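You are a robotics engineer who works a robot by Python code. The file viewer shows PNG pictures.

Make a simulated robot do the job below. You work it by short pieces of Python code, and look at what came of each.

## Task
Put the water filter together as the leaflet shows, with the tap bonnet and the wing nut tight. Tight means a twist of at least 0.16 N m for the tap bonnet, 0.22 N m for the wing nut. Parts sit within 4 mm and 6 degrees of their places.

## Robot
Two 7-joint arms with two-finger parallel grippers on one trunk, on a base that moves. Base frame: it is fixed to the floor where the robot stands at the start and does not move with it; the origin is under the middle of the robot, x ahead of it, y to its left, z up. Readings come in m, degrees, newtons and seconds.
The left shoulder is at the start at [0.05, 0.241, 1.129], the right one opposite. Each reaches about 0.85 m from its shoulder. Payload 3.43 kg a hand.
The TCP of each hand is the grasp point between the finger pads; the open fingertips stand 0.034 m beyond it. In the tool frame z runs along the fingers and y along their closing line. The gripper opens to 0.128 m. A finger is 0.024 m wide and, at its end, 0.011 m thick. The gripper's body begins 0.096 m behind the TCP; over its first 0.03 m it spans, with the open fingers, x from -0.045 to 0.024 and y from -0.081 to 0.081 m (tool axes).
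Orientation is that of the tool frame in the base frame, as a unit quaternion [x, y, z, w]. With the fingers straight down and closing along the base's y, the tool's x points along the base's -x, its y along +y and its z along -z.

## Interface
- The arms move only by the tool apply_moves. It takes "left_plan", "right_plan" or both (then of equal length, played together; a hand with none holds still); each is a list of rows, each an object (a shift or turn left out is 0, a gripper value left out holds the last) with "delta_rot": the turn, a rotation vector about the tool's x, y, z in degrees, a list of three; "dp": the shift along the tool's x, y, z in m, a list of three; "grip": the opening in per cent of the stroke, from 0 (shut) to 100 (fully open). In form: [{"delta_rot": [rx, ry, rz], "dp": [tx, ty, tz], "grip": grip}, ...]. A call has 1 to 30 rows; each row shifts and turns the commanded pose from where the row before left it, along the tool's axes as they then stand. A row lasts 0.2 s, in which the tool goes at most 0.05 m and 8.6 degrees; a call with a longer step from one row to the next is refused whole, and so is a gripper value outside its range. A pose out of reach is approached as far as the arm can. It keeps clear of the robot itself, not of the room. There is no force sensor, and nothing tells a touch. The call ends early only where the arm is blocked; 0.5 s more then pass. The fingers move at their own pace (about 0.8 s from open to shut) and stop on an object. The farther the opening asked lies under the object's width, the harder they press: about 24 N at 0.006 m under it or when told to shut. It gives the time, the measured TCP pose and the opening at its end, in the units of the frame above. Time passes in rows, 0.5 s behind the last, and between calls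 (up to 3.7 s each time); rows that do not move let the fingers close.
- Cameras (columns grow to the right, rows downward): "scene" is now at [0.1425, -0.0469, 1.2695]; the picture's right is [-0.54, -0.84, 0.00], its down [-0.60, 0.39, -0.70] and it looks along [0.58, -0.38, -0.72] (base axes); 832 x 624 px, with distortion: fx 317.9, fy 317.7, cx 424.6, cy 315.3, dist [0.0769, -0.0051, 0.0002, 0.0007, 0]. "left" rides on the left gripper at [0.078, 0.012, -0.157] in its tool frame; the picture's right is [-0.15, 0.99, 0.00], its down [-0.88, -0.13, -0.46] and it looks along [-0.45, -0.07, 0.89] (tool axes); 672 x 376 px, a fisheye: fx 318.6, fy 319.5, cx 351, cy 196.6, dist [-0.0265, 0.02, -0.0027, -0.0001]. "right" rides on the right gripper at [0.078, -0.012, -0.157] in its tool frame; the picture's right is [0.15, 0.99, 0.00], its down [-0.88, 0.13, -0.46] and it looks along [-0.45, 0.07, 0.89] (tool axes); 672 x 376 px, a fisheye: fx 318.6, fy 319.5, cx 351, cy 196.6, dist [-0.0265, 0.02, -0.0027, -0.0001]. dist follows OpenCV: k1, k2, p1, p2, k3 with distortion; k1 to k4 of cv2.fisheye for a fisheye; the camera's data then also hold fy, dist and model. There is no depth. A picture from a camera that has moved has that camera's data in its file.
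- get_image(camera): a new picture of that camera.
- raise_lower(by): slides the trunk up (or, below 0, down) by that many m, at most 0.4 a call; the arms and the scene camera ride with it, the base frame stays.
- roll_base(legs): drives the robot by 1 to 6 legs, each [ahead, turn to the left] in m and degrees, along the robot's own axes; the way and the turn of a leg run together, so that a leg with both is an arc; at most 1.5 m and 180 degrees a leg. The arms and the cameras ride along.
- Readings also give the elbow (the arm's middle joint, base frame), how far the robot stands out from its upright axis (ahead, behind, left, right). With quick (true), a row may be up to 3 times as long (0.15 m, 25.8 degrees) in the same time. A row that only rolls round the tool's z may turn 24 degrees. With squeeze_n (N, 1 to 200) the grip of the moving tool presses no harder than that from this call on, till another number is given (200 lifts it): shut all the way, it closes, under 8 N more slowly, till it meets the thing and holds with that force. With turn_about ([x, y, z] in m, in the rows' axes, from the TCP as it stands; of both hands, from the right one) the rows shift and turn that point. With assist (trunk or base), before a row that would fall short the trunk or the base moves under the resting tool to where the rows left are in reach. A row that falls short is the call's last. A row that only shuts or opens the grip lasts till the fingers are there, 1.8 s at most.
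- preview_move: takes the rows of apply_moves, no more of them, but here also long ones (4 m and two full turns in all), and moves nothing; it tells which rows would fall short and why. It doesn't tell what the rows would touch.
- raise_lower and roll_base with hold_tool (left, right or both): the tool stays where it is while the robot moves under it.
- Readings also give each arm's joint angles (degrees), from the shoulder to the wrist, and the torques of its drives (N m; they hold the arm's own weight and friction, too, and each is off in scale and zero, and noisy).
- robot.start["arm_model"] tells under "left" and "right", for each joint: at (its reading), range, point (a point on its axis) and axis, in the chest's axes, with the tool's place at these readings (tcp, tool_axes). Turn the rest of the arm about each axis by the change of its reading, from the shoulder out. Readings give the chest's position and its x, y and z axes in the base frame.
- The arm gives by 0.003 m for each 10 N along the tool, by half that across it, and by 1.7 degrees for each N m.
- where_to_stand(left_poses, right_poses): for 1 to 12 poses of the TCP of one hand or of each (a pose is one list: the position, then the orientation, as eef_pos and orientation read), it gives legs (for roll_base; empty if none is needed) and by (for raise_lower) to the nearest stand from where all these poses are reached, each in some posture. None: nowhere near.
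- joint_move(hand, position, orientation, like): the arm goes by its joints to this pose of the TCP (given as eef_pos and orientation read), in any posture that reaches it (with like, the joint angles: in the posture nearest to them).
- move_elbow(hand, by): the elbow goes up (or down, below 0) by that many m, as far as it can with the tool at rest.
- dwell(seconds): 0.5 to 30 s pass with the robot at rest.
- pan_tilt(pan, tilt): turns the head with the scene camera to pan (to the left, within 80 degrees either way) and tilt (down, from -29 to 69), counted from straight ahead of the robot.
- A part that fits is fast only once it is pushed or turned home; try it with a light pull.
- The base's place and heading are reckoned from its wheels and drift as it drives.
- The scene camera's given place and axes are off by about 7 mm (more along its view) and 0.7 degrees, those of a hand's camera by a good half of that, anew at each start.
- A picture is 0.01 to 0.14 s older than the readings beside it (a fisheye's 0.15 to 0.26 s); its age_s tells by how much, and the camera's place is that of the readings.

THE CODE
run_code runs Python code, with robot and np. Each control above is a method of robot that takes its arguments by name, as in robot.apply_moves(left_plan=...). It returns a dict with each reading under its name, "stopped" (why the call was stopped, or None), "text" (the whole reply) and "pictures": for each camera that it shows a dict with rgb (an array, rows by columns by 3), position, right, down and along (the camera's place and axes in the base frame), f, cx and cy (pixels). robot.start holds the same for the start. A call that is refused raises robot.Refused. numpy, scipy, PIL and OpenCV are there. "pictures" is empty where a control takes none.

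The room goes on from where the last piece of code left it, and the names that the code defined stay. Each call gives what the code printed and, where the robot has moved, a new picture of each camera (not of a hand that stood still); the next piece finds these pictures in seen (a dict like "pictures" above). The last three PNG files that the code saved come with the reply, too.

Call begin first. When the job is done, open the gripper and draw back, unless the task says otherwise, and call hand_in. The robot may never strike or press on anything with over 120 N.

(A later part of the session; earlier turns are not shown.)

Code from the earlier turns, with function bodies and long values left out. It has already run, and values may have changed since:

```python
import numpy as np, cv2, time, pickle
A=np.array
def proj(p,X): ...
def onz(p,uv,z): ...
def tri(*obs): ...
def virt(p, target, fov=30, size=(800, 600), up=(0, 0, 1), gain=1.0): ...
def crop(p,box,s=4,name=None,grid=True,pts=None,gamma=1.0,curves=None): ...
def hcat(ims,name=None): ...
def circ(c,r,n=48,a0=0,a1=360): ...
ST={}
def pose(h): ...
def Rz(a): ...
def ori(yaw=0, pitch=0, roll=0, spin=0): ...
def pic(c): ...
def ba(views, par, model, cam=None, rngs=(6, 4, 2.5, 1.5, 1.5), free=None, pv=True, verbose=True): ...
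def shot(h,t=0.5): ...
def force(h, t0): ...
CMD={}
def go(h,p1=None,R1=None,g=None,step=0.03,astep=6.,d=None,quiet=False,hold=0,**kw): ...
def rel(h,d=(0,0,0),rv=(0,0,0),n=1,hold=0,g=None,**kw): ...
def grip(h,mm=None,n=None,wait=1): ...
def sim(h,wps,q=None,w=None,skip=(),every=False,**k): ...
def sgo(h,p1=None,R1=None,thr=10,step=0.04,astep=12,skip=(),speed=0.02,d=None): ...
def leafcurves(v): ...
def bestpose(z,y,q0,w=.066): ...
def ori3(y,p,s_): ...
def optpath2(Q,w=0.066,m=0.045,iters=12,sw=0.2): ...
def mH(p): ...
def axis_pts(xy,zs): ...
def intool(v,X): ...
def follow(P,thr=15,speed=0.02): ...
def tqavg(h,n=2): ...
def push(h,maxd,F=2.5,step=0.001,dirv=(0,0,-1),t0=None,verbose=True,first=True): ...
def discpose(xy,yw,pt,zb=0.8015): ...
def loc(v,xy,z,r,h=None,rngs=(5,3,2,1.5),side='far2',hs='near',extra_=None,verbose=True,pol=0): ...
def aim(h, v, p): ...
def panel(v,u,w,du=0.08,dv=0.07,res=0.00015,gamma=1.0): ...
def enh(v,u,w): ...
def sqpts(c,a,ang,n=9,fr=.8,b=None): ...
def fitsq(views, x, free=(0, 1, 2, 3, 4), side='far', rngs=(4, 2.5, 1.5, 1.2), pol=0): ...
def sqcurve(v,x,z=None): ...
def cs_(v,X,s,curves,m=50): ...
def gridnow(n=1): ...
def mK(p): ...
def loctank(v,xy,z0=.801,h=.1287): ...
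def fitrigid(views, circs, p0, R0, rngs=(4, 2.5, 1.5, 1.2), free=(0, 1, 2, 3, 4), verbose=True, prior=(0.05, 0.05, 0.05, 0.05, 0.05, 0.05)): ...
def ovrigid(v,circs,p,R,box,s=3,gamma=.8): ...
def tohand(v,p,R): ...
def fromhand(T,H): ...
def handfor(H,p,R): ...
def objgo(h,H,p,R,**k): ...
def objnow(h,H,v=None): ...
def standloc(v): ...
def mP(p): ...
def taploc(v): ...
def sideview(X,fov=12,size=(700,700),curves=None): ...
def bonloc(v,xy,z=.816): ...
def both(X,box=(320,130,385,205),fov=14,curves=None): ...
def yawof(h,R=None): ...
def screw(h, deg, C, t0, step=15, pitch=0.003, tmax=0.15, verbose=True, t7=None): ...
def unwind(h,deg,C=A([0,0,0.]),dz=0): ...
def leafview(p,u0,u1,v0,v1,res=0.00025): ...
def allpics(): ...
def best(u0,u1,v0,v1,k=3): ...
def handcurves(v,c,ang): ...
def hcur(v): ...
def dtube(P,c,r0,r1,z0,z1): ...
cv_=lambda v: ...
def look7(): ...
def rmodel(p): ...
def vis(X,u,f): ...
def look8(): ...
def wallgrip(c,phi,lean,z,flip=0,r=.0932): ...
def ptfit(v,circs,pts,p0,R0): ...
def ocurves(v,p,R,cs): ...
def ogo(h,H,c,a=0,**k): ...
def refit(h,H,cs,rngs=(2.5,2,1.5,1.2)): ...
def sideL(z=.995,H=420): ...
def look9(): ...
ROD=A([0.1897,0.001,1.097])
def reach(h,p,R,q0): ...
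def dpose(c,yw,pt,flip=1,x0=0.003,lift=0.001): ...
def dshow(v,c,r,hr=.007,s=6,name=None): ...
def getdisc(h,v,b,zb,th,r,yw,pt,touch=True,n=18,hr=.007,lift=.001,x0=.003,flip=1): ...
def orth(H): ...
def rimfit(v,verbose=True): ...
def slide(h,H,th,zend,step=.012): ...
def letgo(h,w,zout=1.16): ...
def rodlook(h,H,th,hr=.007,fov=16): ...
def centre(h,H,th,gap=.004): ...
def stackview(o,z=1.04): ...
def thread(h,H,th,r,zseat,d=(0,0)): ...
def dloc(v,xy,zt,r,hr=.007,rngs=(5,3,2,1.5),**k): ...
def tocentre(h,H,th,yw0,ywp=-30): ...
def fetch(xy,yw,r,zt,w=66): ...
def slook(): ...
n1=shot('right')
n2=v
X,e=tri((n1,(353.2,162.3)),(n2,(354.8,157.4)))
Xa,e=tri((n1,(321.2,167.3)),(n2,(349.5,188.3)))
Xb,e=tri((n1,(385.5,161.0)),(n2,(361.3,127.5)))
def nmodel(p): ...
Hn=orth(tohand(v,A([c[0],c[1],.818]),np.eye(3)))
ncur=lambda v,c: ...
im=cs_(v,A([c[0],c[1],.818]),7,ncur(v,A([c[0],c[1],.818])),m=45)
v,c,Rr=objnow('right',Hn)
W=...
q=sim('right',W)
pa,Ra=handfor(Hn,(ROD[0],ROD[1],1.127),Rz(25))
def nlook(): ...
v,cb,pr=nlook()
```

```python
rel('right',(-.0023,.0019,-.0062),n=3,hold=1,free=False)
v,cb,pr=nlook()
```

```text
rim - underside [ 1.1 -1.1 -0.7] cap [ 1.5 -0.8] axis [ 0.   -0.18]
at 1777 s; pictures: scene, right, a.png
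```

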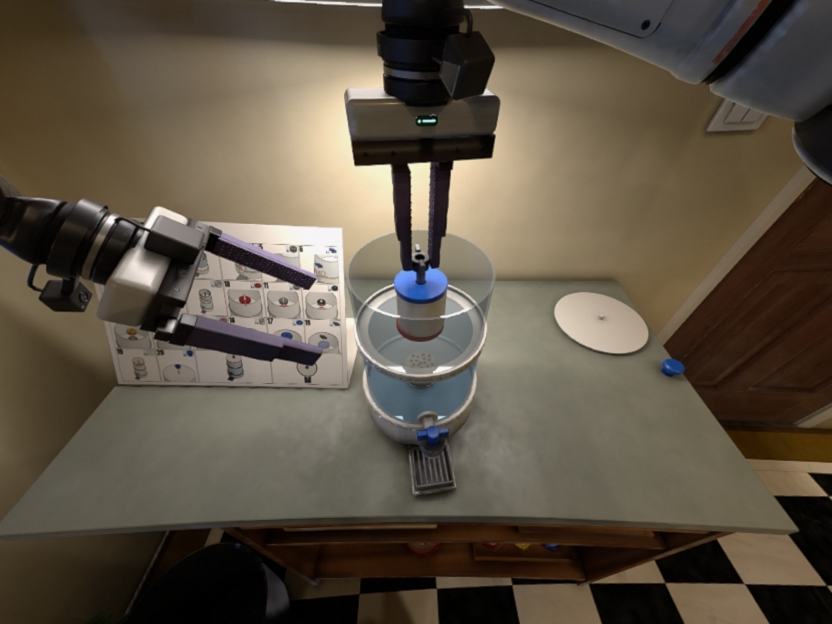

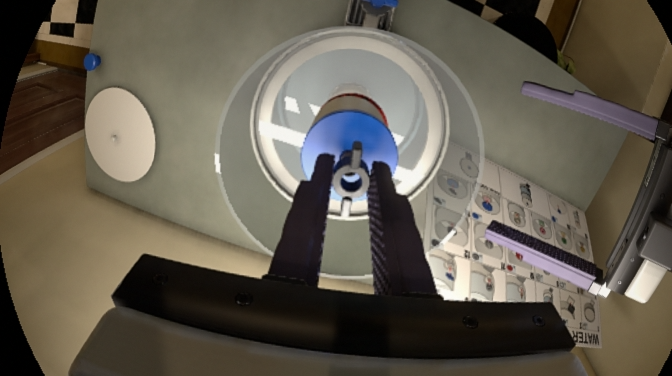

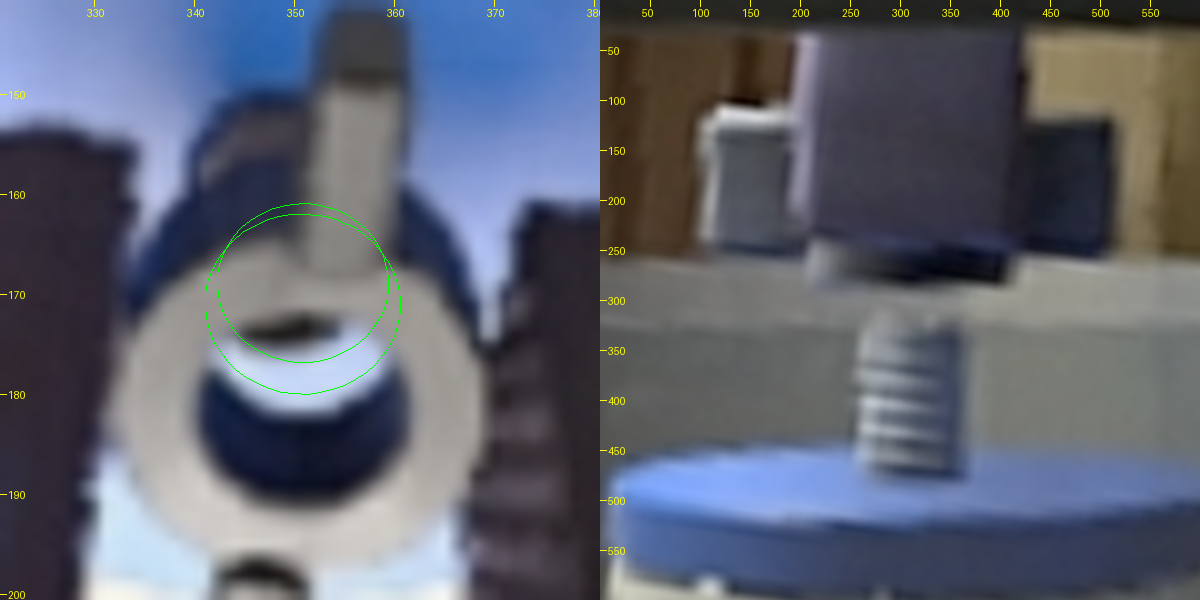

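```python
rel('right',(0,-.0006,0),hold=1,free=False)
hit=push('right',.012,F=2.5); t0=ST['t0']
v,cb,pr=nlook()
```

```text
push False 1134.8:1135.5/[ 0.1  0.2 -0. ] 1133.8:1134.4/[ 0.1  0.1 -0.1] 1132.8:1133.9/[ 0.3  0.3 -0.2] 1131.8:1132.8/[ 0.  -0.   0.1] 1130.8:1130.2/[-0.1  0.   0.4] 1129.8:1129.8/[-0.1  0.1 -0. ] 1128.8:1128.1/[-0.1 -0.   0.4]
rim - underside [ 0.4  0.3 11.3] cap [1.3 0.6] axis [-0.07 -0.17]
at 1784 s; pictures: scene, right, a.png
```

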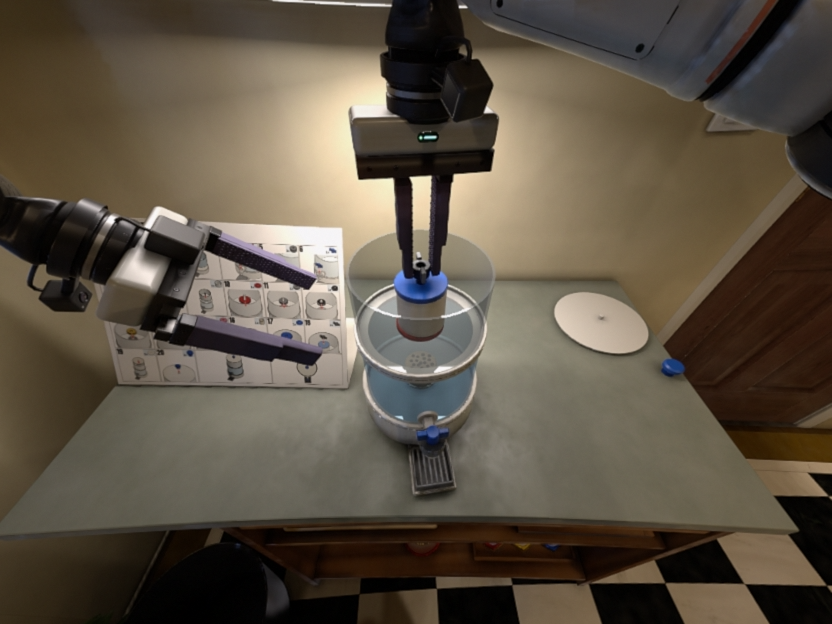

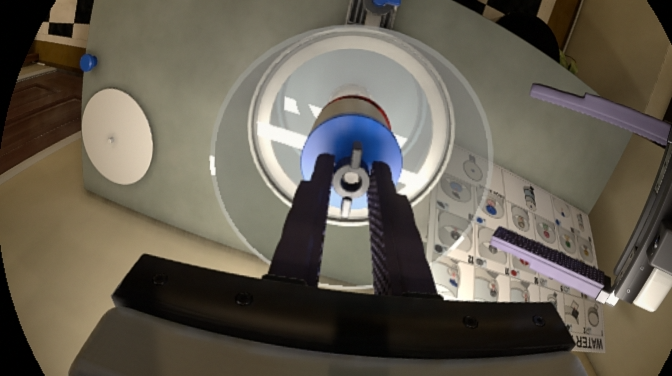

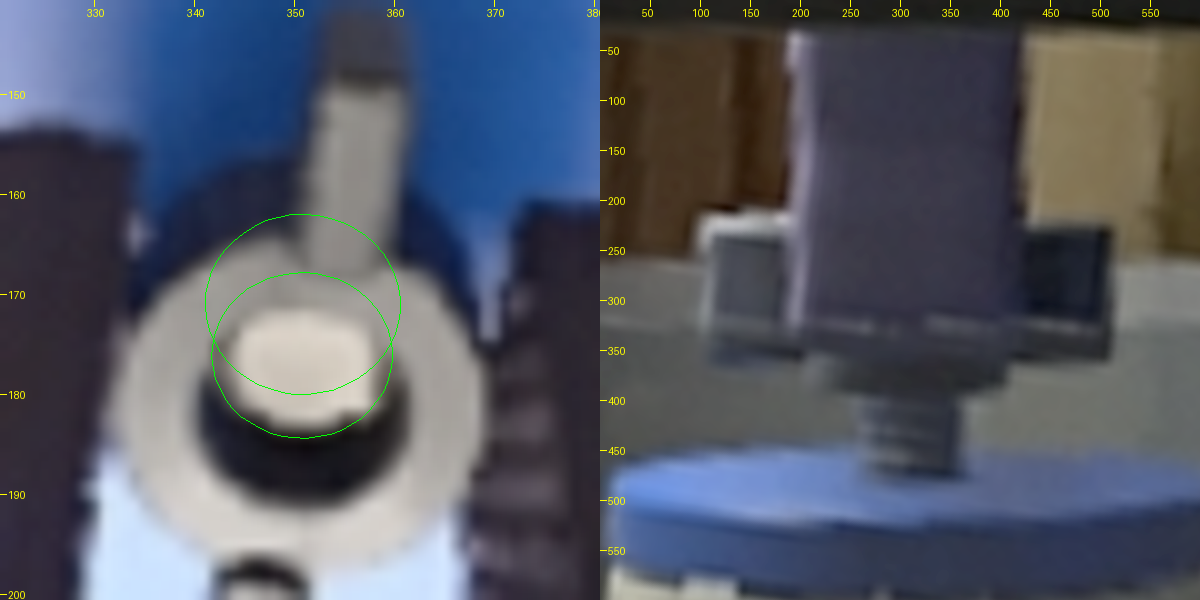

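```python
hit=push('right',.009,F=3,t0=t0,first=False)
v,cb,pr=nlook(); print(ST['right_joint angles'],yawof('right'))
```

```text
push True 1127.8:1127.0/[0.1 0.4 1.8] 1126.8:1127.0/[1.7 1.1 0.5] 1125.8:1127.0/[ 0.4  0.6 -1.6] 1124.8:1126.9/[ 1.1  0.7 -2.9] 1123.8:1126.9/[ 1.3  1.1 -4.5]
rim - underside [ 0.9  0.2 12.5] cap [1.6 0.7] axis [ 0.04 -0.11]
[107.0, 7.3, -85.3, 72.0, 104.2, -101.3, 55.6] 11.184544434317424
at 1787 s; pictures: scene, a.png
```

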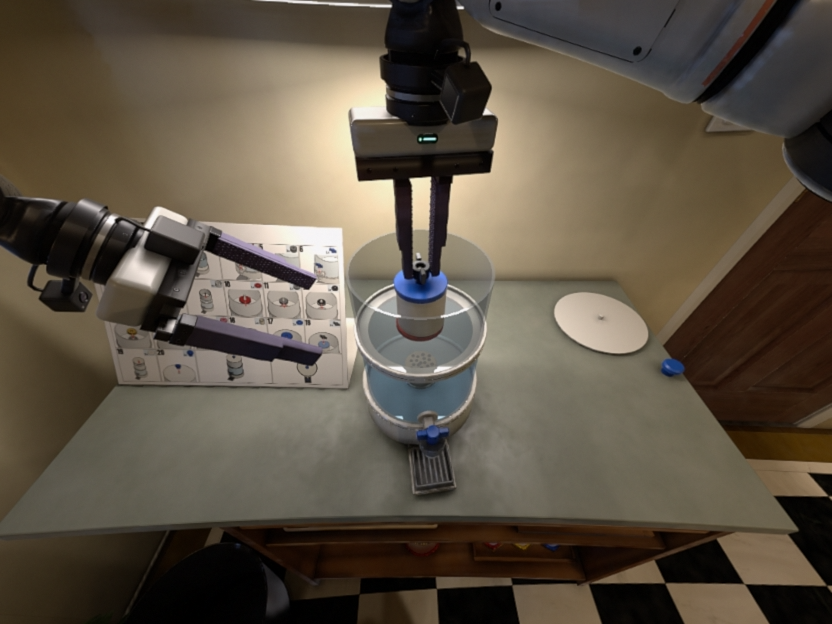

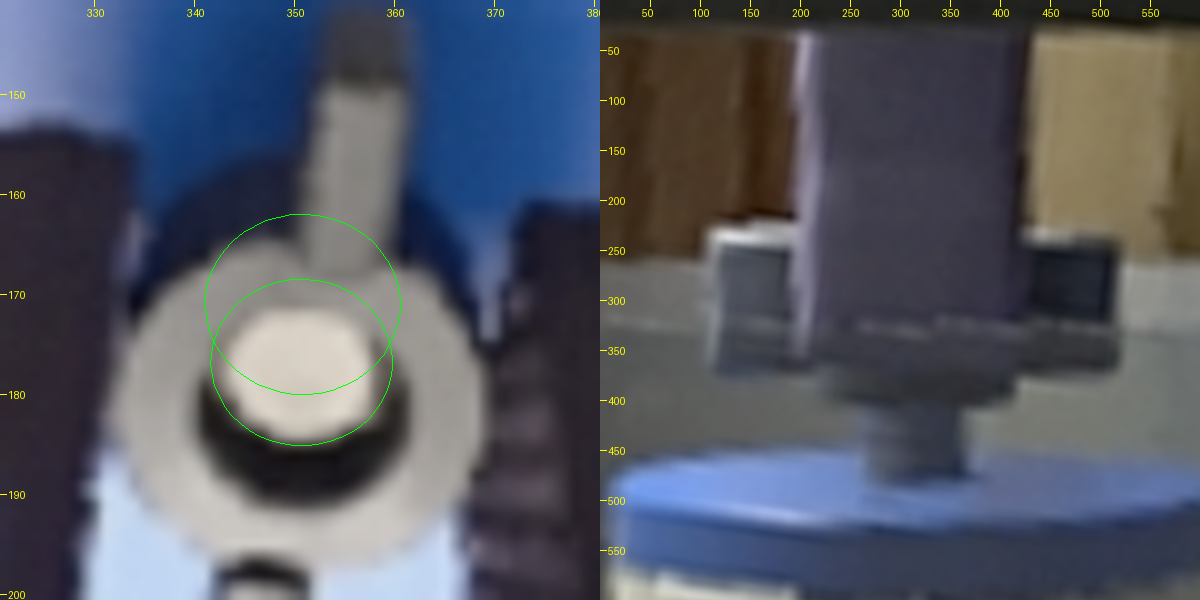

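```python
CN=Hn[0].copy()
screw('right',95,CN,t0,step=19,tmax=.22)
def nside(name=None):
    vo=pic('left'); q=virt(vo,ROD+[0,0,-.003],12,(600,500)); im=crop(q,(0,0,600,500),1,gamma=.8,curves=[A([[0,425],[600,425]])])
    if name: im.save(name)
    return im
def regrip(h,deg=180,w=58,n=20):
    rel(h,(0,0,.0012),free=False); grip(h,w)
    unwind(h,deg,CN)
    v=shot(h); pr=rimfit(v,False); e=pr-(v['tcp'][0]+v['tcp'][1]@CN); print('axis off',(e[:2]*1000).round(1),'tcp',v['tcp'][0])
    return v,e
im1=nside()
v,e=regrip('right')
hcat([im1,nside(),cs_(v,ROD,6,None,m=42)],'a.png')
```

```text
19 J7   74 z 1123.6/1126.8 t7 0.04 lag 0.2 F [-0.3  1.1 -5.5] w 0.0230
  38 J7   93 z 1123.5/1126.6 t7 0.07 lag 0.0 F [ 0.1  0.7 -5.4] w 0.0230
  57 J7  112 z 1123.3/1126.9 t7 0.04 lag 0.0 F [ 0.1  0.9 -5. ] w 0.0230
  76 J7  130 z 1123.2/1126.6 t7 0.03 lag 0.1 F [-0.8 -2.7 -5.2] w 0.0230
  95 J7  149 z 1123.0/1126.7 t7 -0.02 lag 0.1 F [-0.9 -3.1 -5.2] w 0.0230
right width 0.0581
J7 -29.0 yaw 96.6 [0.1879 0.003  1.1247] [0.1875 0.0013 1.1242]
axis off [ 0.5 -0.3] tcp [0.1872 0.0012 1.1237]
at 1799 s; pictures: scene, right, a.png
```

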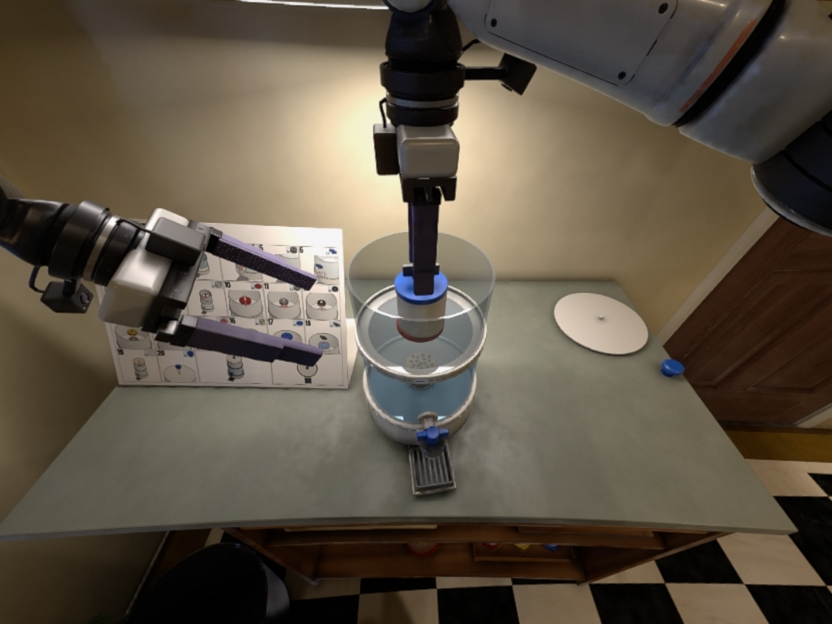

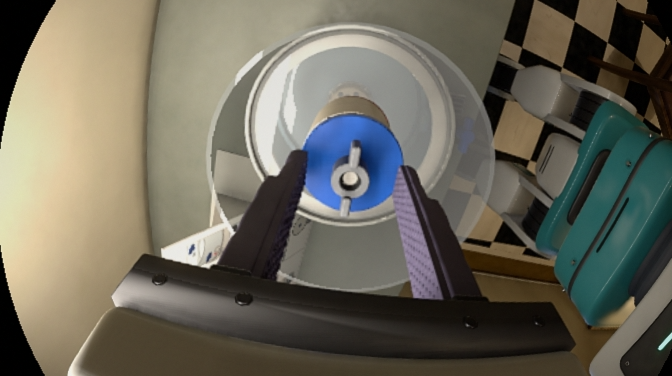

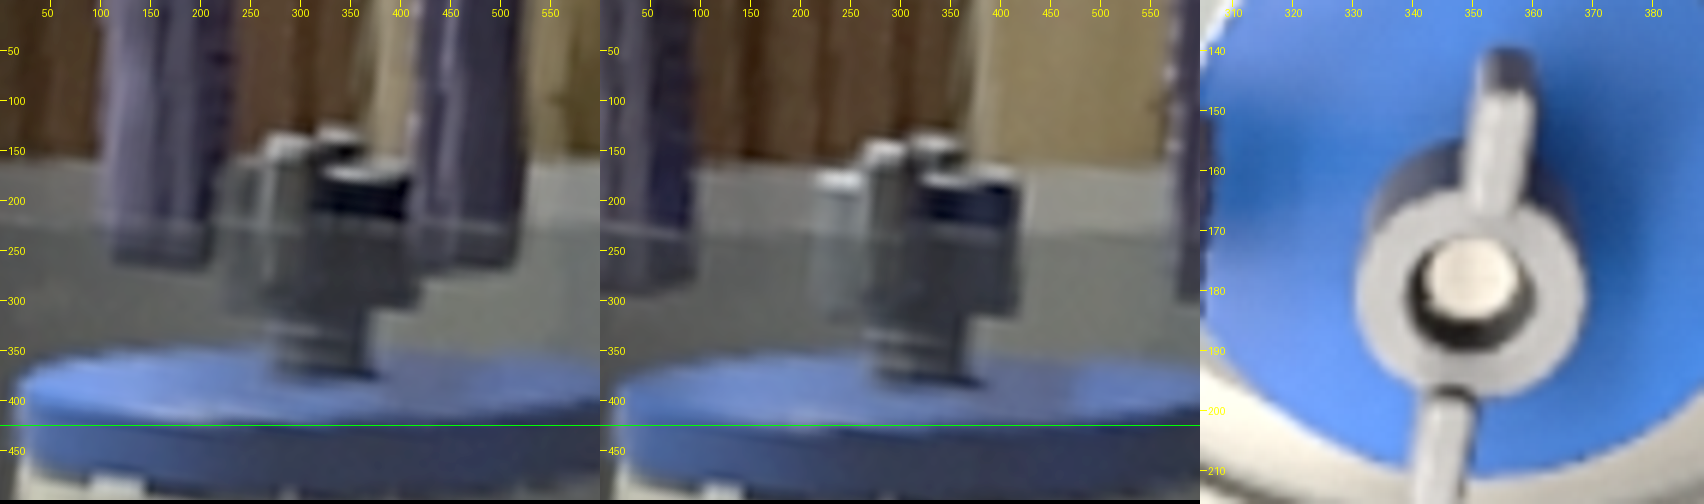

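```python
import inspect
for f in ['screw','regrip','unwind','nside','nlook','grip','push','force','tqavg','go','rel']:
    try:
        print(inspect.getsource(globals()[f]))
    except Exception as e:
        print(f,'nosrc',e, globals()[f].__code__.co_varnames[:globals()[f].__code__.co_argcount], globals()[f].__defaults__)
print(CN, CMD['right'][0] if isinstance(CMD['right'],(list,tuple)) else CMD['right'])
print(pose('right'))
```

```text
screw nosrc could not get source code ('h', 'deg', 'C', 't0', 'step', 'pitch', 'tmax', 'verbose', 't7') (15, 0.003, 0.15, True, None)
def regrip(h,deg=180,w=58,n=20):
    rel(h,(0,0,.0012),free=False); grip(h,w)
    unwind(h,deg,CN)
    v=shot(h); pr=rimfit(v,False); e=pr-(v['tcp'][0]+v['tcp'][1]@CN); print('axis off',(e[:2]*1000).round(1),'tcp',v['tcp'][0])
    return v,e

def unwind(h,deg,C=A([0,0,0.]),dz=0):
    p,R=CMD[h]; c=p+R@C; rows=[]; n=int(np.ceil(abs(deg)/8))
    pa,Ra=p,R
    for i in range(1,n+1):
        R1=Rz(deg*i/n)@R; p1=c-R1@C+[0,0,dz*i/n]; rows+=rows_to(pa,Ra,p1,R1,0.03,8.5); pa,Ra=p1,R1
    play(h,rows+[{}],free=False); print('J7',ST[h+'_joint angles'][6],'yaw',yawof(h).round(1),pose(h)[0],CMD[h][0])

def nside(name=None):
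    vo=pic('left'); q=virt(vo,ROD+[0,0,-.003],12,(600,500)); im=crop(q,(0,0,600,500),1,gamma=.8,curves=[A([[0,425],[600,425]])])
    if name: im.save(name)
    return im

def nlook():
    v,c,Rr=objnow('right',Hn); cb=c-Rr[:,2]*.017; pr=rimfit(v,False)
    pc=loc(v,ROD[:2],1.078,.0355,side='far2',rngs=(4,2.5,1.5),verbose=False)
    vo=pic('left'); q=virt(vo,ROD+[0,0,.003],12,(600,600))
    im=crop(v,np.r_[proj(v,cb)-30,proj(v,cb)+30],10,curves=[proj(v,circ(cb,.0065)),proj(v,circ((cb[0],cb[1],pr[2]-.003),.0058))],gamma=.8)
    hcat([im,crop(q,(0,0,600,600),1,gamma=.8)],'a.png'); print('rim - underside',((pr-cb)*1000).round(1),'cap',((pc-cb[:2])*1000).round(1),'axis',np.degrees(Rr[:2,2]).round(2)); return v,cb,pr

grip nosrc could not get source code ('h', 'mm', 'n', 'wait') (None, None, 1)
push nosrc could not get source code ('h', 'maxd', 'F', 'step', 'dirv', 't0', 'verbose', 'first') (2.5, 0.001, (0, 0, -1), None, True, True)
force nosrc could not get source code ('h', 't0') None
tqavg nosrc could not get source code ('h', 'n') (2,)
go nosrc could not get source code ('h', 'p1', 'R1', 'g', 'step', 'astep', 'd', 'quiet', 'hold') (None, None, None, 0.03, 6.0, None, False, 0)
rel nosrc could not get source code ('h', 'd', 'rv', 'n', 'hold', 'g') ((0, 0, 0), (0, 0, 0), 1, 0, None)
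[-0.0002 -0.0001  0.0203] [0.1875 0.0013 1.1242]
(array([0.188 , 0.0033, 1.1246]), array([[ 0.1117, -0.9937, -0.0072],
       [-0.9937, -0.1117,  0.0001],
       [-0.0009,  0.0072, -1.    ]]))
at 1799 s; pictures: none, as the robot has not moved
```

```python
import dis
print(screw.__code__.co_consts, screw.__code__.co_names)
im0=nside(); v=shot('right')
from PIL import Image
hcat([im0,Image.fromarray(v['rgb'])],'a.png')
print(ST['right_joint angles'],yawof('right'))
```

```text
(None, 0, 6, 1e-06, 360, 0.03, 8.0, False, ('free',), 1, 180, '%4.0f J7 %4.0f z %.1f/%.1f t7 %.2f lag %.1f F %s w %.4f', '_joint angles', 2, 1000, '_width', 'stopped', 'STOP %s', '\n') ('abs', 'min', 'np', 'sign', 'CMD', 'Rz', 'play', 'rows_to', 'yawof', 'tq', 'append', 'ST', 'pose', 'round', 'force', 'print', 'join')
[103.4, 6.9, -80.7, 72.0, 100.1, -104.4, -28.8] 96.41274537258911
at 1800 s; pictures: scene, a.png
```

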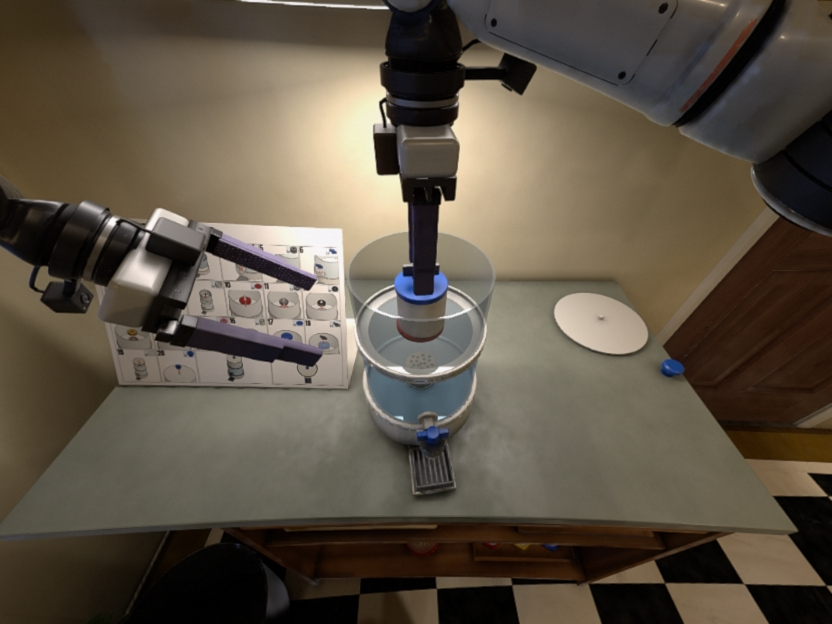

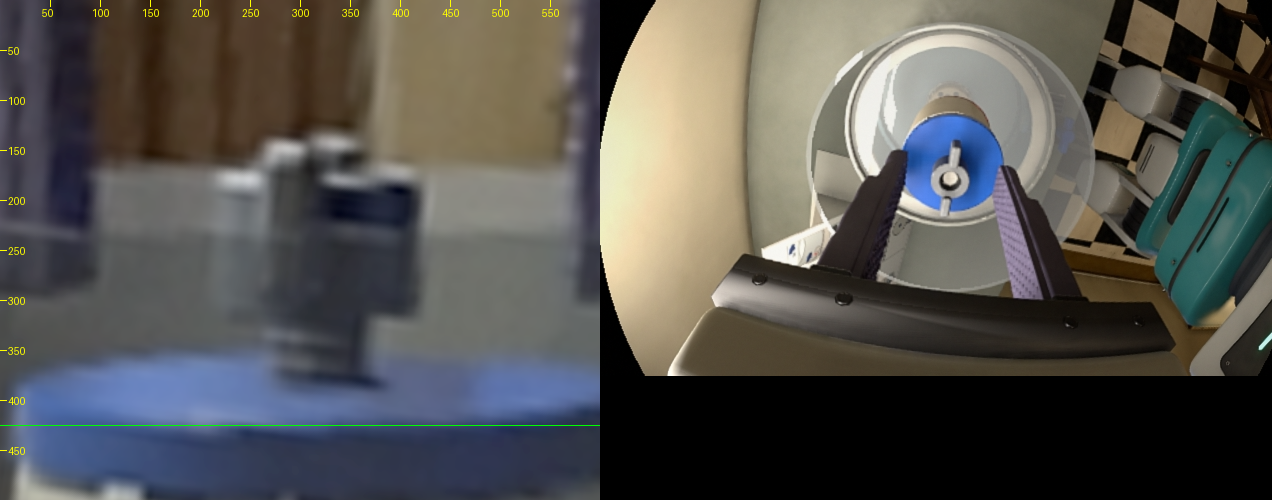

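```python
rel('right',(0,0,.001),free=False)
t0=tqavg('right'); grip('right',0,n=20); print(ST['right_width'],force('right',t0).round(1),pose('right')[0])
im1=nside()
screw('right',180,CN,t0,step=20,tmax=.22)
im2=nside()
hcat([im1,im2],'a.png')
```

```text
right width 0.0234
0.0234 [-0.  -0.  -0.1] [0.1885 0.002  1.1247]
  20 J7   -9 z 1125.0/1124.5 t7 0.07 lag 0.2 F [-0.6 -0.3 -1.5] w 0.0234
  40 J7   11 z 1124.9/1124.4 t7 0.08 lag 0.2 F [ 0.2  1.5 -2. ] w 0.0234
  60 J7   31 z 1124.7/1124.2 t7 0.07 lag 0.0 F [ 0.6  2.5 -2.6] w 0.0234
  80 J7   51 z 1124.5/1123.6 t7 0.06 lag -0.0 F [-0.4  0.3 -2. ] w 0.0234
 100 J7   70 z 1124.4/1123.5 t7 0.07 lag 0.2 F [ 2.   1.7 -2.1] w 0.0234
 120 J7   90 z 1124.2/1123.3 t7 0.06 lag 0.3 F [-0.5  0.1 -3.7] w 0.0234
 140 J7  110 z 1124.0/1123.1 t7 0.06 lag 0.3 F [ 0.3  0.6 -3.9] w 0.0234
 160 J7  130 z 1123.9/1124.2 t7 0.05 lag 0.2 F [-0.4  0.2 -5. ] w 0.0234
 180 J7  149 z 1123.7/1124.1 t7 0.06 lag 0.1 F [ 2.1  0.9 -3.8] w 0.0234
at 1811 s; pictures: scene, right, a.png
```

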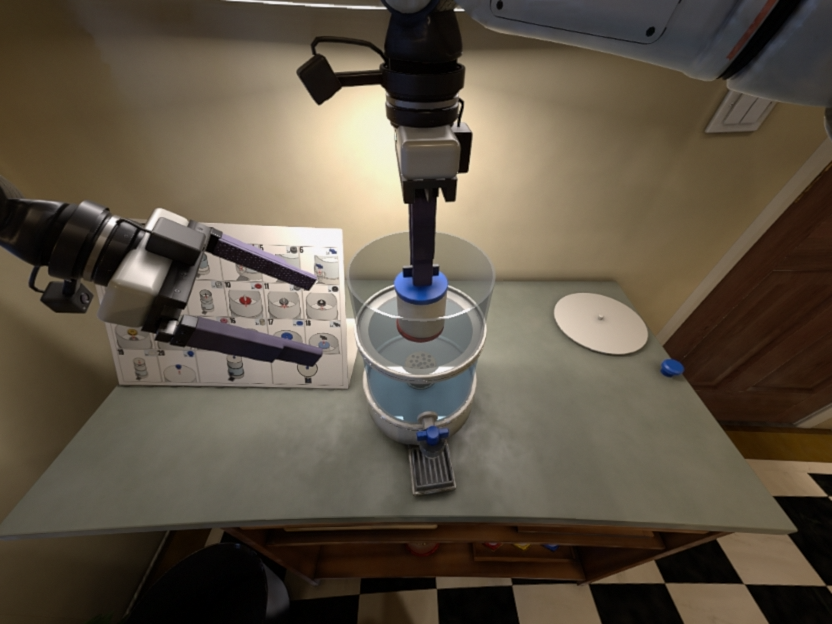

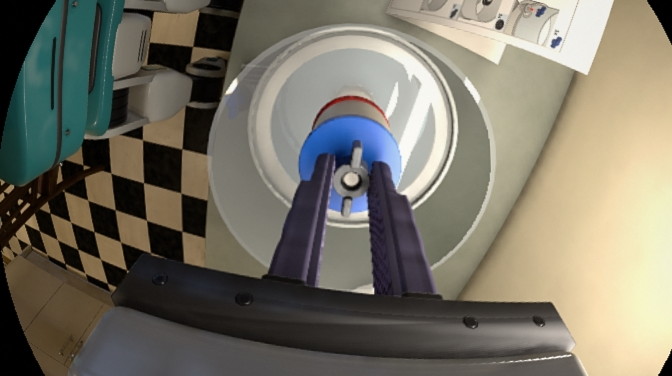

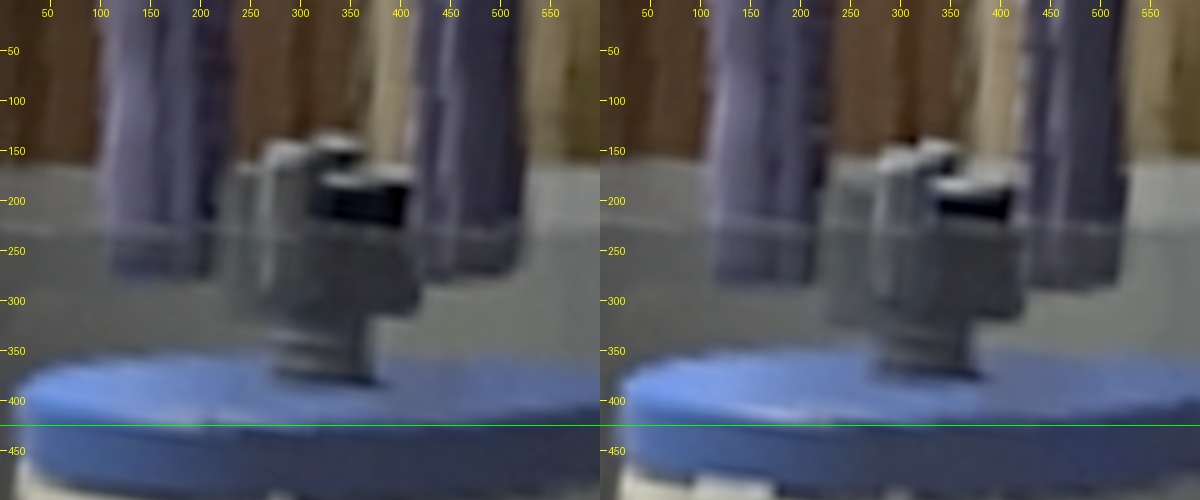

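```python
v,e=regrip('right')
im1=nside()
hcat([im1,Image.fromarray(v['rgb'])],'a.png')
```

```text
right width 0.0582
J7 -29.4 yaw 96.6 [0.1887 0.0033 1.122 ] [0.1875 0.0013 1.1249]
axis off [-1.  -0.3] tcp [0.188  0.0026 1.1234]
at 1818 s; pictures: scene, right, a.png
```

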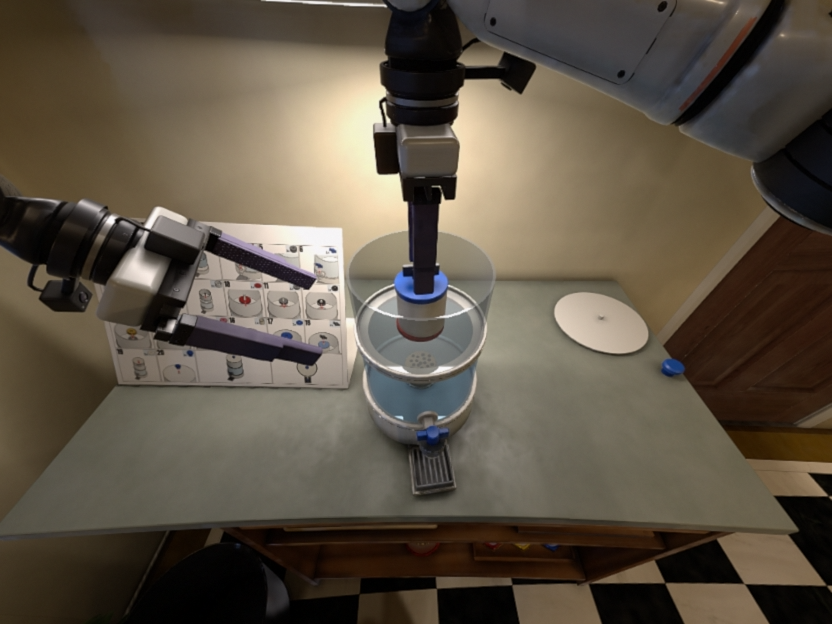

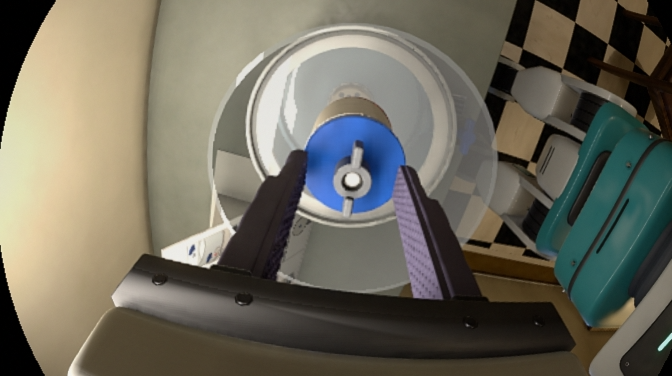

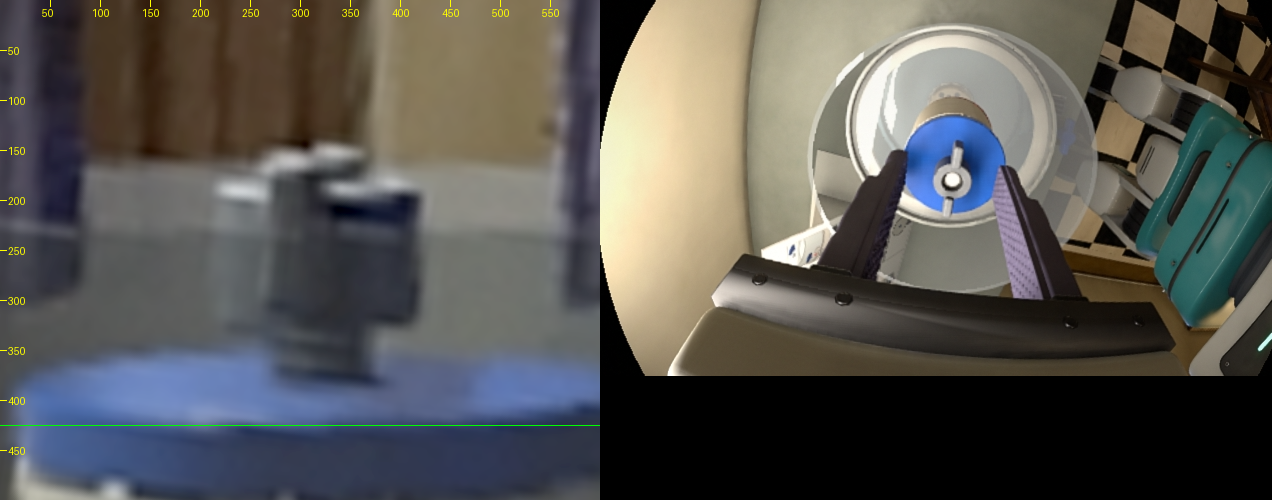

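```python
def nstroke(dz=0.0,deg=180,tmax=.2,back=True):
    if dz: rel('right',(0,0,dz),free=False)
    t0=tqavg('right'); grip('right',0,n=20); print(force('right',t0).round(1),pose('right')[0])
    y0=yawof('right')
    r=screw('right',deg,CN,t0,step=20,pitch=.0026,tmax=tmax)
    turned=(y0-yawof('right'))%360
    print('turned',turned)
    return t0,turned
ims=[]
for k in range(2):
    t0,turned=nstroke(dz=-.0005 if k==0 else -.001)
    if turned<175: break
    v,e=regrip('right'); ims.append(nside())
    if np.abs(e[:2]).max()>.0025: break
hcat(ims+[Image.fromarray(v['rgb'])],'a.png')
```

```text
right width 0.0229
[-0.3 -0.1  0.2] [0.1878 0.0034 1.122 ]
  20 J7   -9 z 1124.3/1121.9 t7 0.07 lag 0.2 F [-0.3 -0.7  0.5] w 0.0229
  40 J7   11 z 1124.1/1121.7 t7 0.01 lag 0.1 F [-0.7 -0.6  4.2] w 0.0229
  60 J7   31 z 1124.0/1122.0 t7 -0.01 lag 0.3 F [-0.8  0.8  5.3] w 0.0229
  80 J7   51 z 1123.8/1122.0 t7 0.03 lag 0.1 F [-0.7  0.4  5.2] w 0.0229
 100 J7   71 z 1123.7/1122.6 t7 0.02 lag 0.2 F [-1.  0.  6.] w 0.0229
 120 J7   90 z 1123.5/1122.5 t7 -0.05 lag 0.3 F [-0.1 -0.2  6. ] w 0.0229
 140 J7  110 z 1123.4/1121.9 t7 -0.04 lag 0.0 F [-0.1  0.   5. ] w 0.0229
 160 J7  130 z 1123.2/1122.7 t7 0.00 lag -0.1 F [-0.7  0.   6.2] w 0.0229
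 180 J7  150 z 1123.1/1122.8 t7 0.00 lag -0.2 F [-0.2 -0.1  6.4] w 0.0229
turned 180.3231782667221
right width 0.0581
J7 -28.9 yaw 96.7 [0.1867 0.003  1.1232] [0.1875 0.0013 1.1243]
axis off [ 0.2 -1. ] tcp [0.1879 0.0005 1.1232]
right width 0.0234
[-0.3 -0.1 -0.1] [0.1871 0.0019 1.122 ]
  20 J7   -8 z 1123.2/1121.8 t7 0.06 lag 0.0 F [-2.4 -0.3 -0.1] w 0.0234
  40 J7   11 z 1123.0/1121.6 t7 0.05 lag -0.0 F [-2.3 -0.3 -0. ] w 0.0234
  60 J7   31 z 1122.9/1122.6 t7 0.04 lag 0.0 F [-0.9  0.1 -0. ] w 0.0234
  80 J7   51 z 1122.7/1122.4 t7 -0.03 lag 0.3 F [0.2 0.3 2.1] w 0.0234
 100 J7   71 z 1122.6/1122.3 t7 0.04 lag 0.1 F [-1.   0.6  4. ] w 0.0234
 120 J7   90 z 1122.4/1122.2 t7 0.01 lag 0.5 F [-0.1 -0.5  6.5] w 0.0234
 140 J7  110 z 1122.3/1122.8 t7 0.05 lag 0.1 F [-0.8  0.3  4.6] w 0.0234
 160 J7  130 z 1122.1/1122.3 t7 -0.01 lag -0.2 F [ 0.2 -0.2  6.4] w 0.0234
 180 J7  149 z 1122.0/1121.9 t7 -0.06 lag -0.1 F [ 0.5 -0.5  6.7] w 0.0234
turned 180.24839081516416
right width 0.0582
J7 -29.0 yaw 96.6 [0.1877 0.0035 1.1247] [0.1875 0.0013 1.1232]
axis off [-0.3  0.3] tcp [0.1879 0.0012 1.1246]
at 1858 s; pictures: scene, a.png
```

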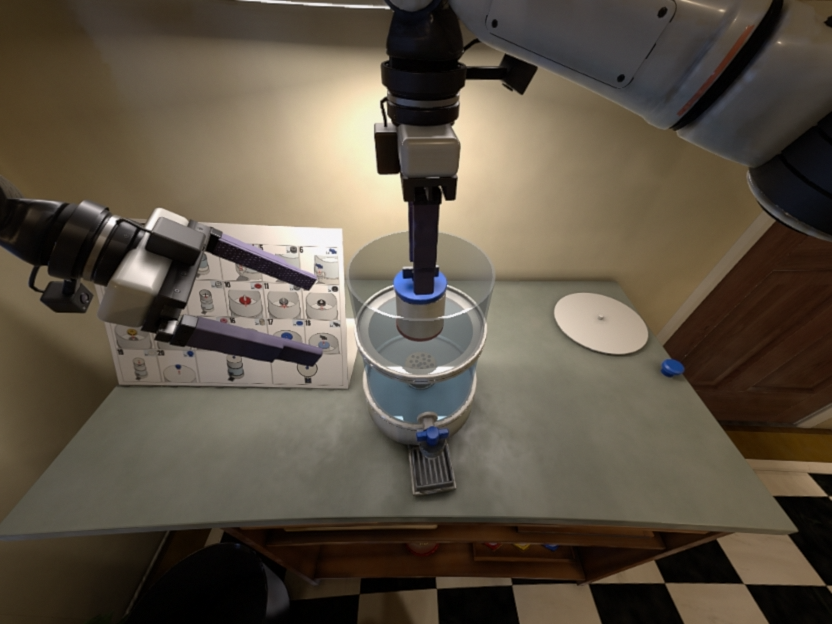

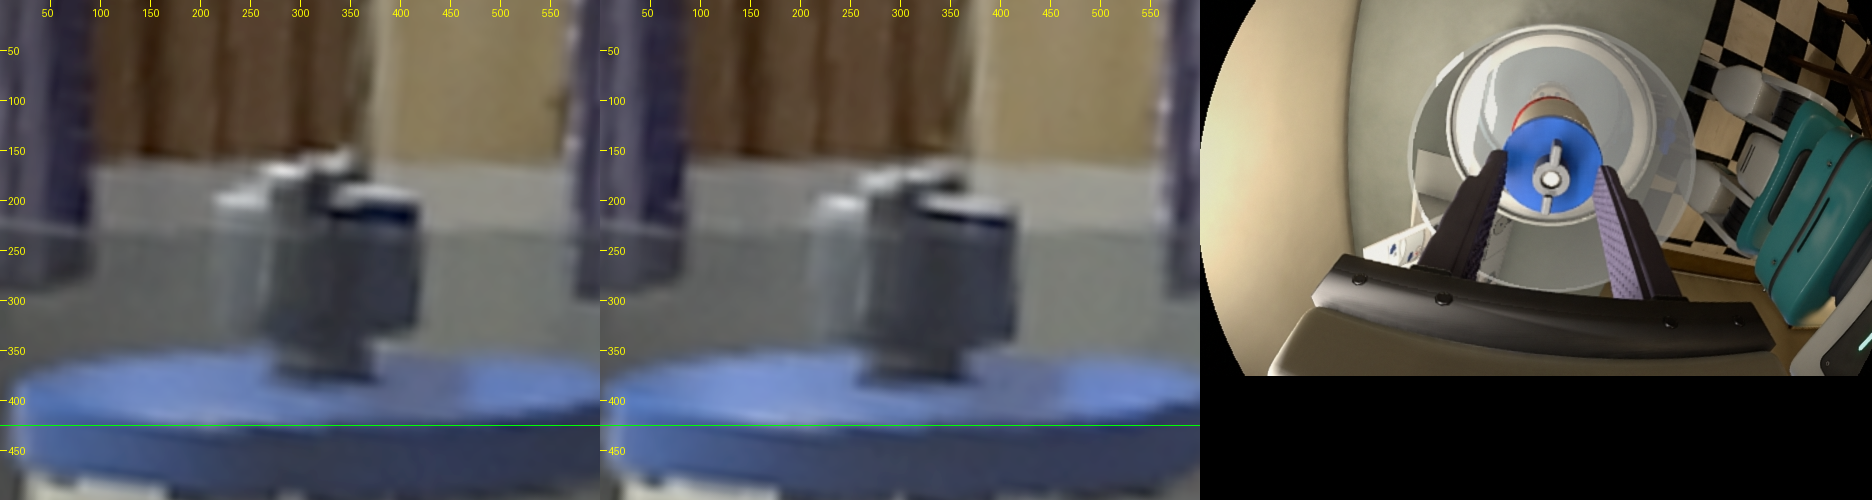

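```python
ims=[]
for k in range(2):
    t0,turned=nstroke(dz=-.002 if k==0 else -.001)
    if turned<175: break
    v,e=regrip('right'); ims.append(nside())
    if np.abs(e[:2]).max()>.0025: break
hcat(ims+[Image.fromarray(v['rgb'])],'a.png')
```

```text
right width 0.0233
[0.  0.  0.2] [0.1875 0.0027 1.1221]
  20 J7   -9 z 1121.1/1122.0 t7 0.03 lag 0.3 F [-2.1 -2.   0.6] w 0.0233
  40 J7   11 z 1120.9/1122.7 t7 -0.06 lag -0.0 F [ 0.2 -0.4  2.6] w 0.0233
  60 J7   31 z 1120.8/1121.1 t7 0.02 lag 0.4 F [-1.1  0.3  4.7] w 0.0233
  80 J7   51 z 1120.6/1120.9 t7 0.05 lag 0.2 F [0.9 0.4 2.4] w 0.0233
 100 J7   71 z 1120.5/1120.2 t7 0.00 lag 0.1 F [ 0.5 -0.2  3. ] w 0.0233
 120 J7   90 z 1120.3/1120.2 t7 0.02 lag 0.1 F [ 0.  -0.2  4.7] w 0.0233
 140 J7  110 z 1120.2/1120.1 t7 0.03 lag 0.1 F [0.6 0.2 4.5] w 0.0233
 160 J7  130 z 1120.0/1120.8 t7 0.02 lag -0.1 F [ 0.3 -0.6  5.5] w 0.0233
 180 J7  150 z 1119.9/1120.8 t7 -0.07 lag -0.2 F [ 0.7 -0.2  6.3] w 0.0233
turned 180.32269306536074
right width 0.0582
J7 -28.8 yaw 96.6 [0.1882 0.0028 1.1223] [0.1875 0.0013 1.1211]
axis off [-0.6  0.4] tcp [0.1881 0.0019 1.121 ]
right width 0.0231
[ 0.  -0.1  0.2] [0.1862 0.0042 1.1213]
  20 J7   -9 z 1120.0/1121.1 t7 0.04 lag 0.2 F [-2.  -0.4  0.8] w 0.0231
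  40 J7   11 z 1119.8/1121.0 t7 -0.05 lag 0.2 F [-0.2 -0.5  4.9] w 0.0231
  60 J7   31 z 1119.7/1120.8 t7 0.02 lag 0.2 F [0.3 2.  2.8] w 0.0231
  80 J7   51 z 1119.5/1120.9 t7 0.04 lag -0.0 F [-0.4  0.3  4.6] w 0.0231
 100 J7   71 z 1119.4/1120.8 t7 0.04 lag 0.2 F [0.3 0.1 2.8] w 0.0231
 120 J7   90 z 1119.2/1120.7 t7 -0.01 lag 0.2 F [ 0.1 -0.4  7.1] w 0.0231
 140 J7  110 z 1119.1/1122.0 t7 -0.04 lag -0.0 F [ 0.3 -0.1  6.6] w 0.0231
 160 J7  130 z 1118.9/1122.2 t7 0.00 lag -0.2 F [ 0.  -0.4  6.8] w 0.0231
 180 J7  150 z 1118.8/1122.1 t7 -0.03 lag 0.1 F [ 0.1 -0.6  6.4] w 0.0231
turned 179.8382143499527
right width 0.0581
J7 -28.9 yaw 96.4 [0.1873 0.003  1.1242] [0.1875 0.0013 1.12  ]
axis off [-0.5  0.2] tcp [0.1883 0.0004 1.124 ]
at 1897 s; pictures: scene, a.png
```

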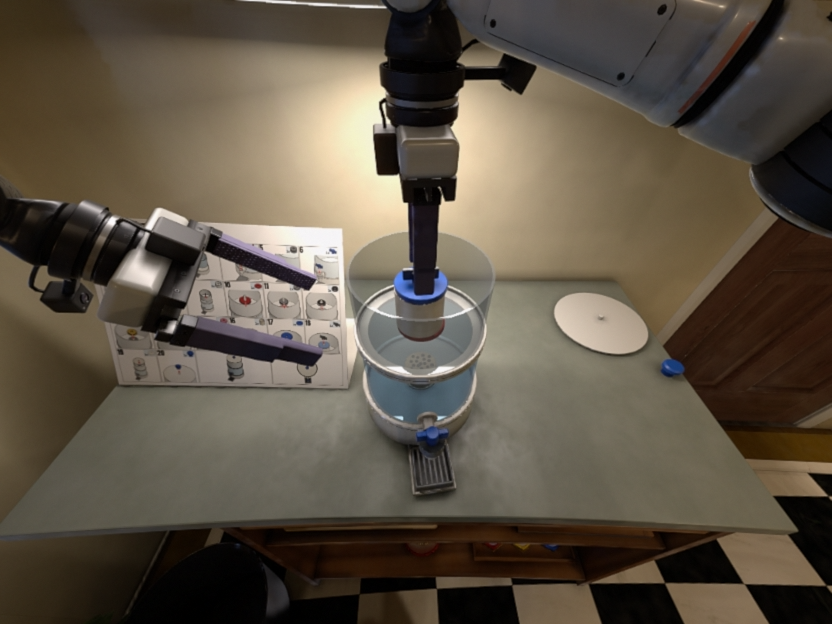

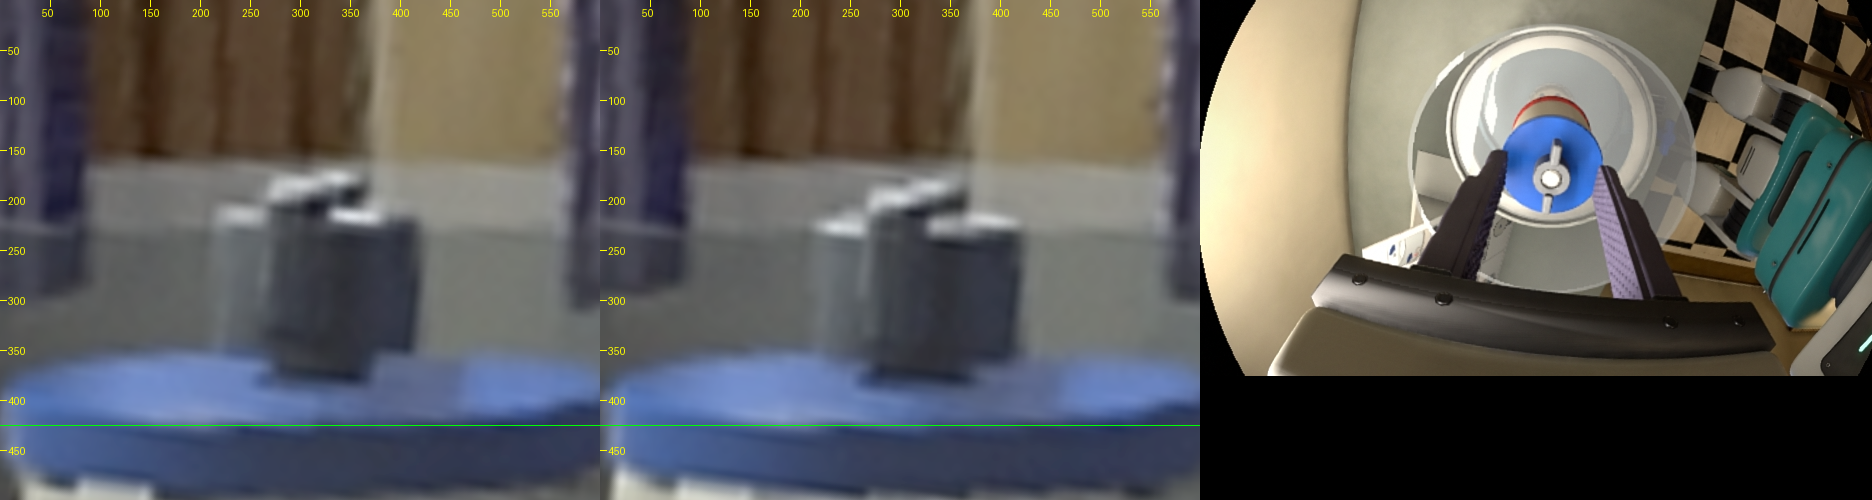

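```python
rel('right',(0,0,-.003),free=False); im0=nside(); print(pose('right')[0])
t0=tqavg('right'); grip('right',0,n=20); print(force('right',t0).round(1),pose('right')[0])
y0=yawof('right')
screw('right',180,CN,t0,step=12,pitch=.0022,tmax=.16)
turned=(y0-yawof('right'))%360; print(turned)
hcat([im0,nside()],'a.png')
```

```text
[0.1877 0.0029 1.1214]
right width 0.023
[-0.1 -0.   0.3] [0.1873 0.0028 1.1214]
  12 J7  -17 z 1116.9/1121.2 t7 0.06 lag 0.1 F [-0.2  0.6 -1.7] w 0.0230
  24 J7   -5 z 1116.9/1121.2 t7 0.06 lag 0.3 F [-0.2 -0.3  0.1] w 0.0230
  36 J7    7 z 1116.8/1121.0 t7 -0.10 lag 0.2 F [-0.1 -0.4 -0.2] w 0.0230
  48 J7   19 z 1116.7/1120.5 t7 0.06 lag 0.2 F [-2.1 -0.8  0.5] w 0.0230
  60 J7   31 z 1116.6/1120.4 t7 0.06 lag -0.1 F [ 1.8  0.3 -1.7] w 0.0230
  72 J7   43 z 1116.6/1120.3 t7 0.07 lag 0.3 F [-0.4 -2.8  0.5] w 0.0230
  84 J7   55 z 1116.5/1120.2 t7 0.04 lag 0.2 F [-0.1 -0.8 -1.3] w 0.0230
  96 J7   67 z 1116.4/1120.1 t7 0.03 lag 0.3 F [-0.5 -2.8  1. ] w 0.0230
 108 J7   79 z 1116.3/1120.0 t7 0.06 lag 0.1 F [ 0.3 -0.6  0.8] w 0.0230
 120 J7   90 z 1116.3/1120.6 t7 -0.05 lag 0.2 F [ 0.4 -0.9  0.4] w 0.0230
 132 J7  102 z 1116.2/1120.5 t7 0.06 lag 0.1 F [0.6 1.8 1.1] w 0.0230
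 144 J7  114 z 1116.1/1120.5 t7 0.06 lag 0.4 F [0.1 0.2 0.5] w 0.0230
 156 J7  126 z 1116.1/1120.3 t7 0.06 lag 0.0 F [ 0.8  2.2 -0.3] w 0.0230
 168 J7  138 z 1116.0/1120.2 t7 0.06 lag 0.1 F [-1.3 -0.3  0.6] w 0.0230
 180 J7  150 z 1115.9/1119.4 t7 0.07 lag 0.1 F [-0.1 -0.3  0.5] w 0.0230
180.00028970477186
at 1911 s; pictures: scene, right, a.png
```

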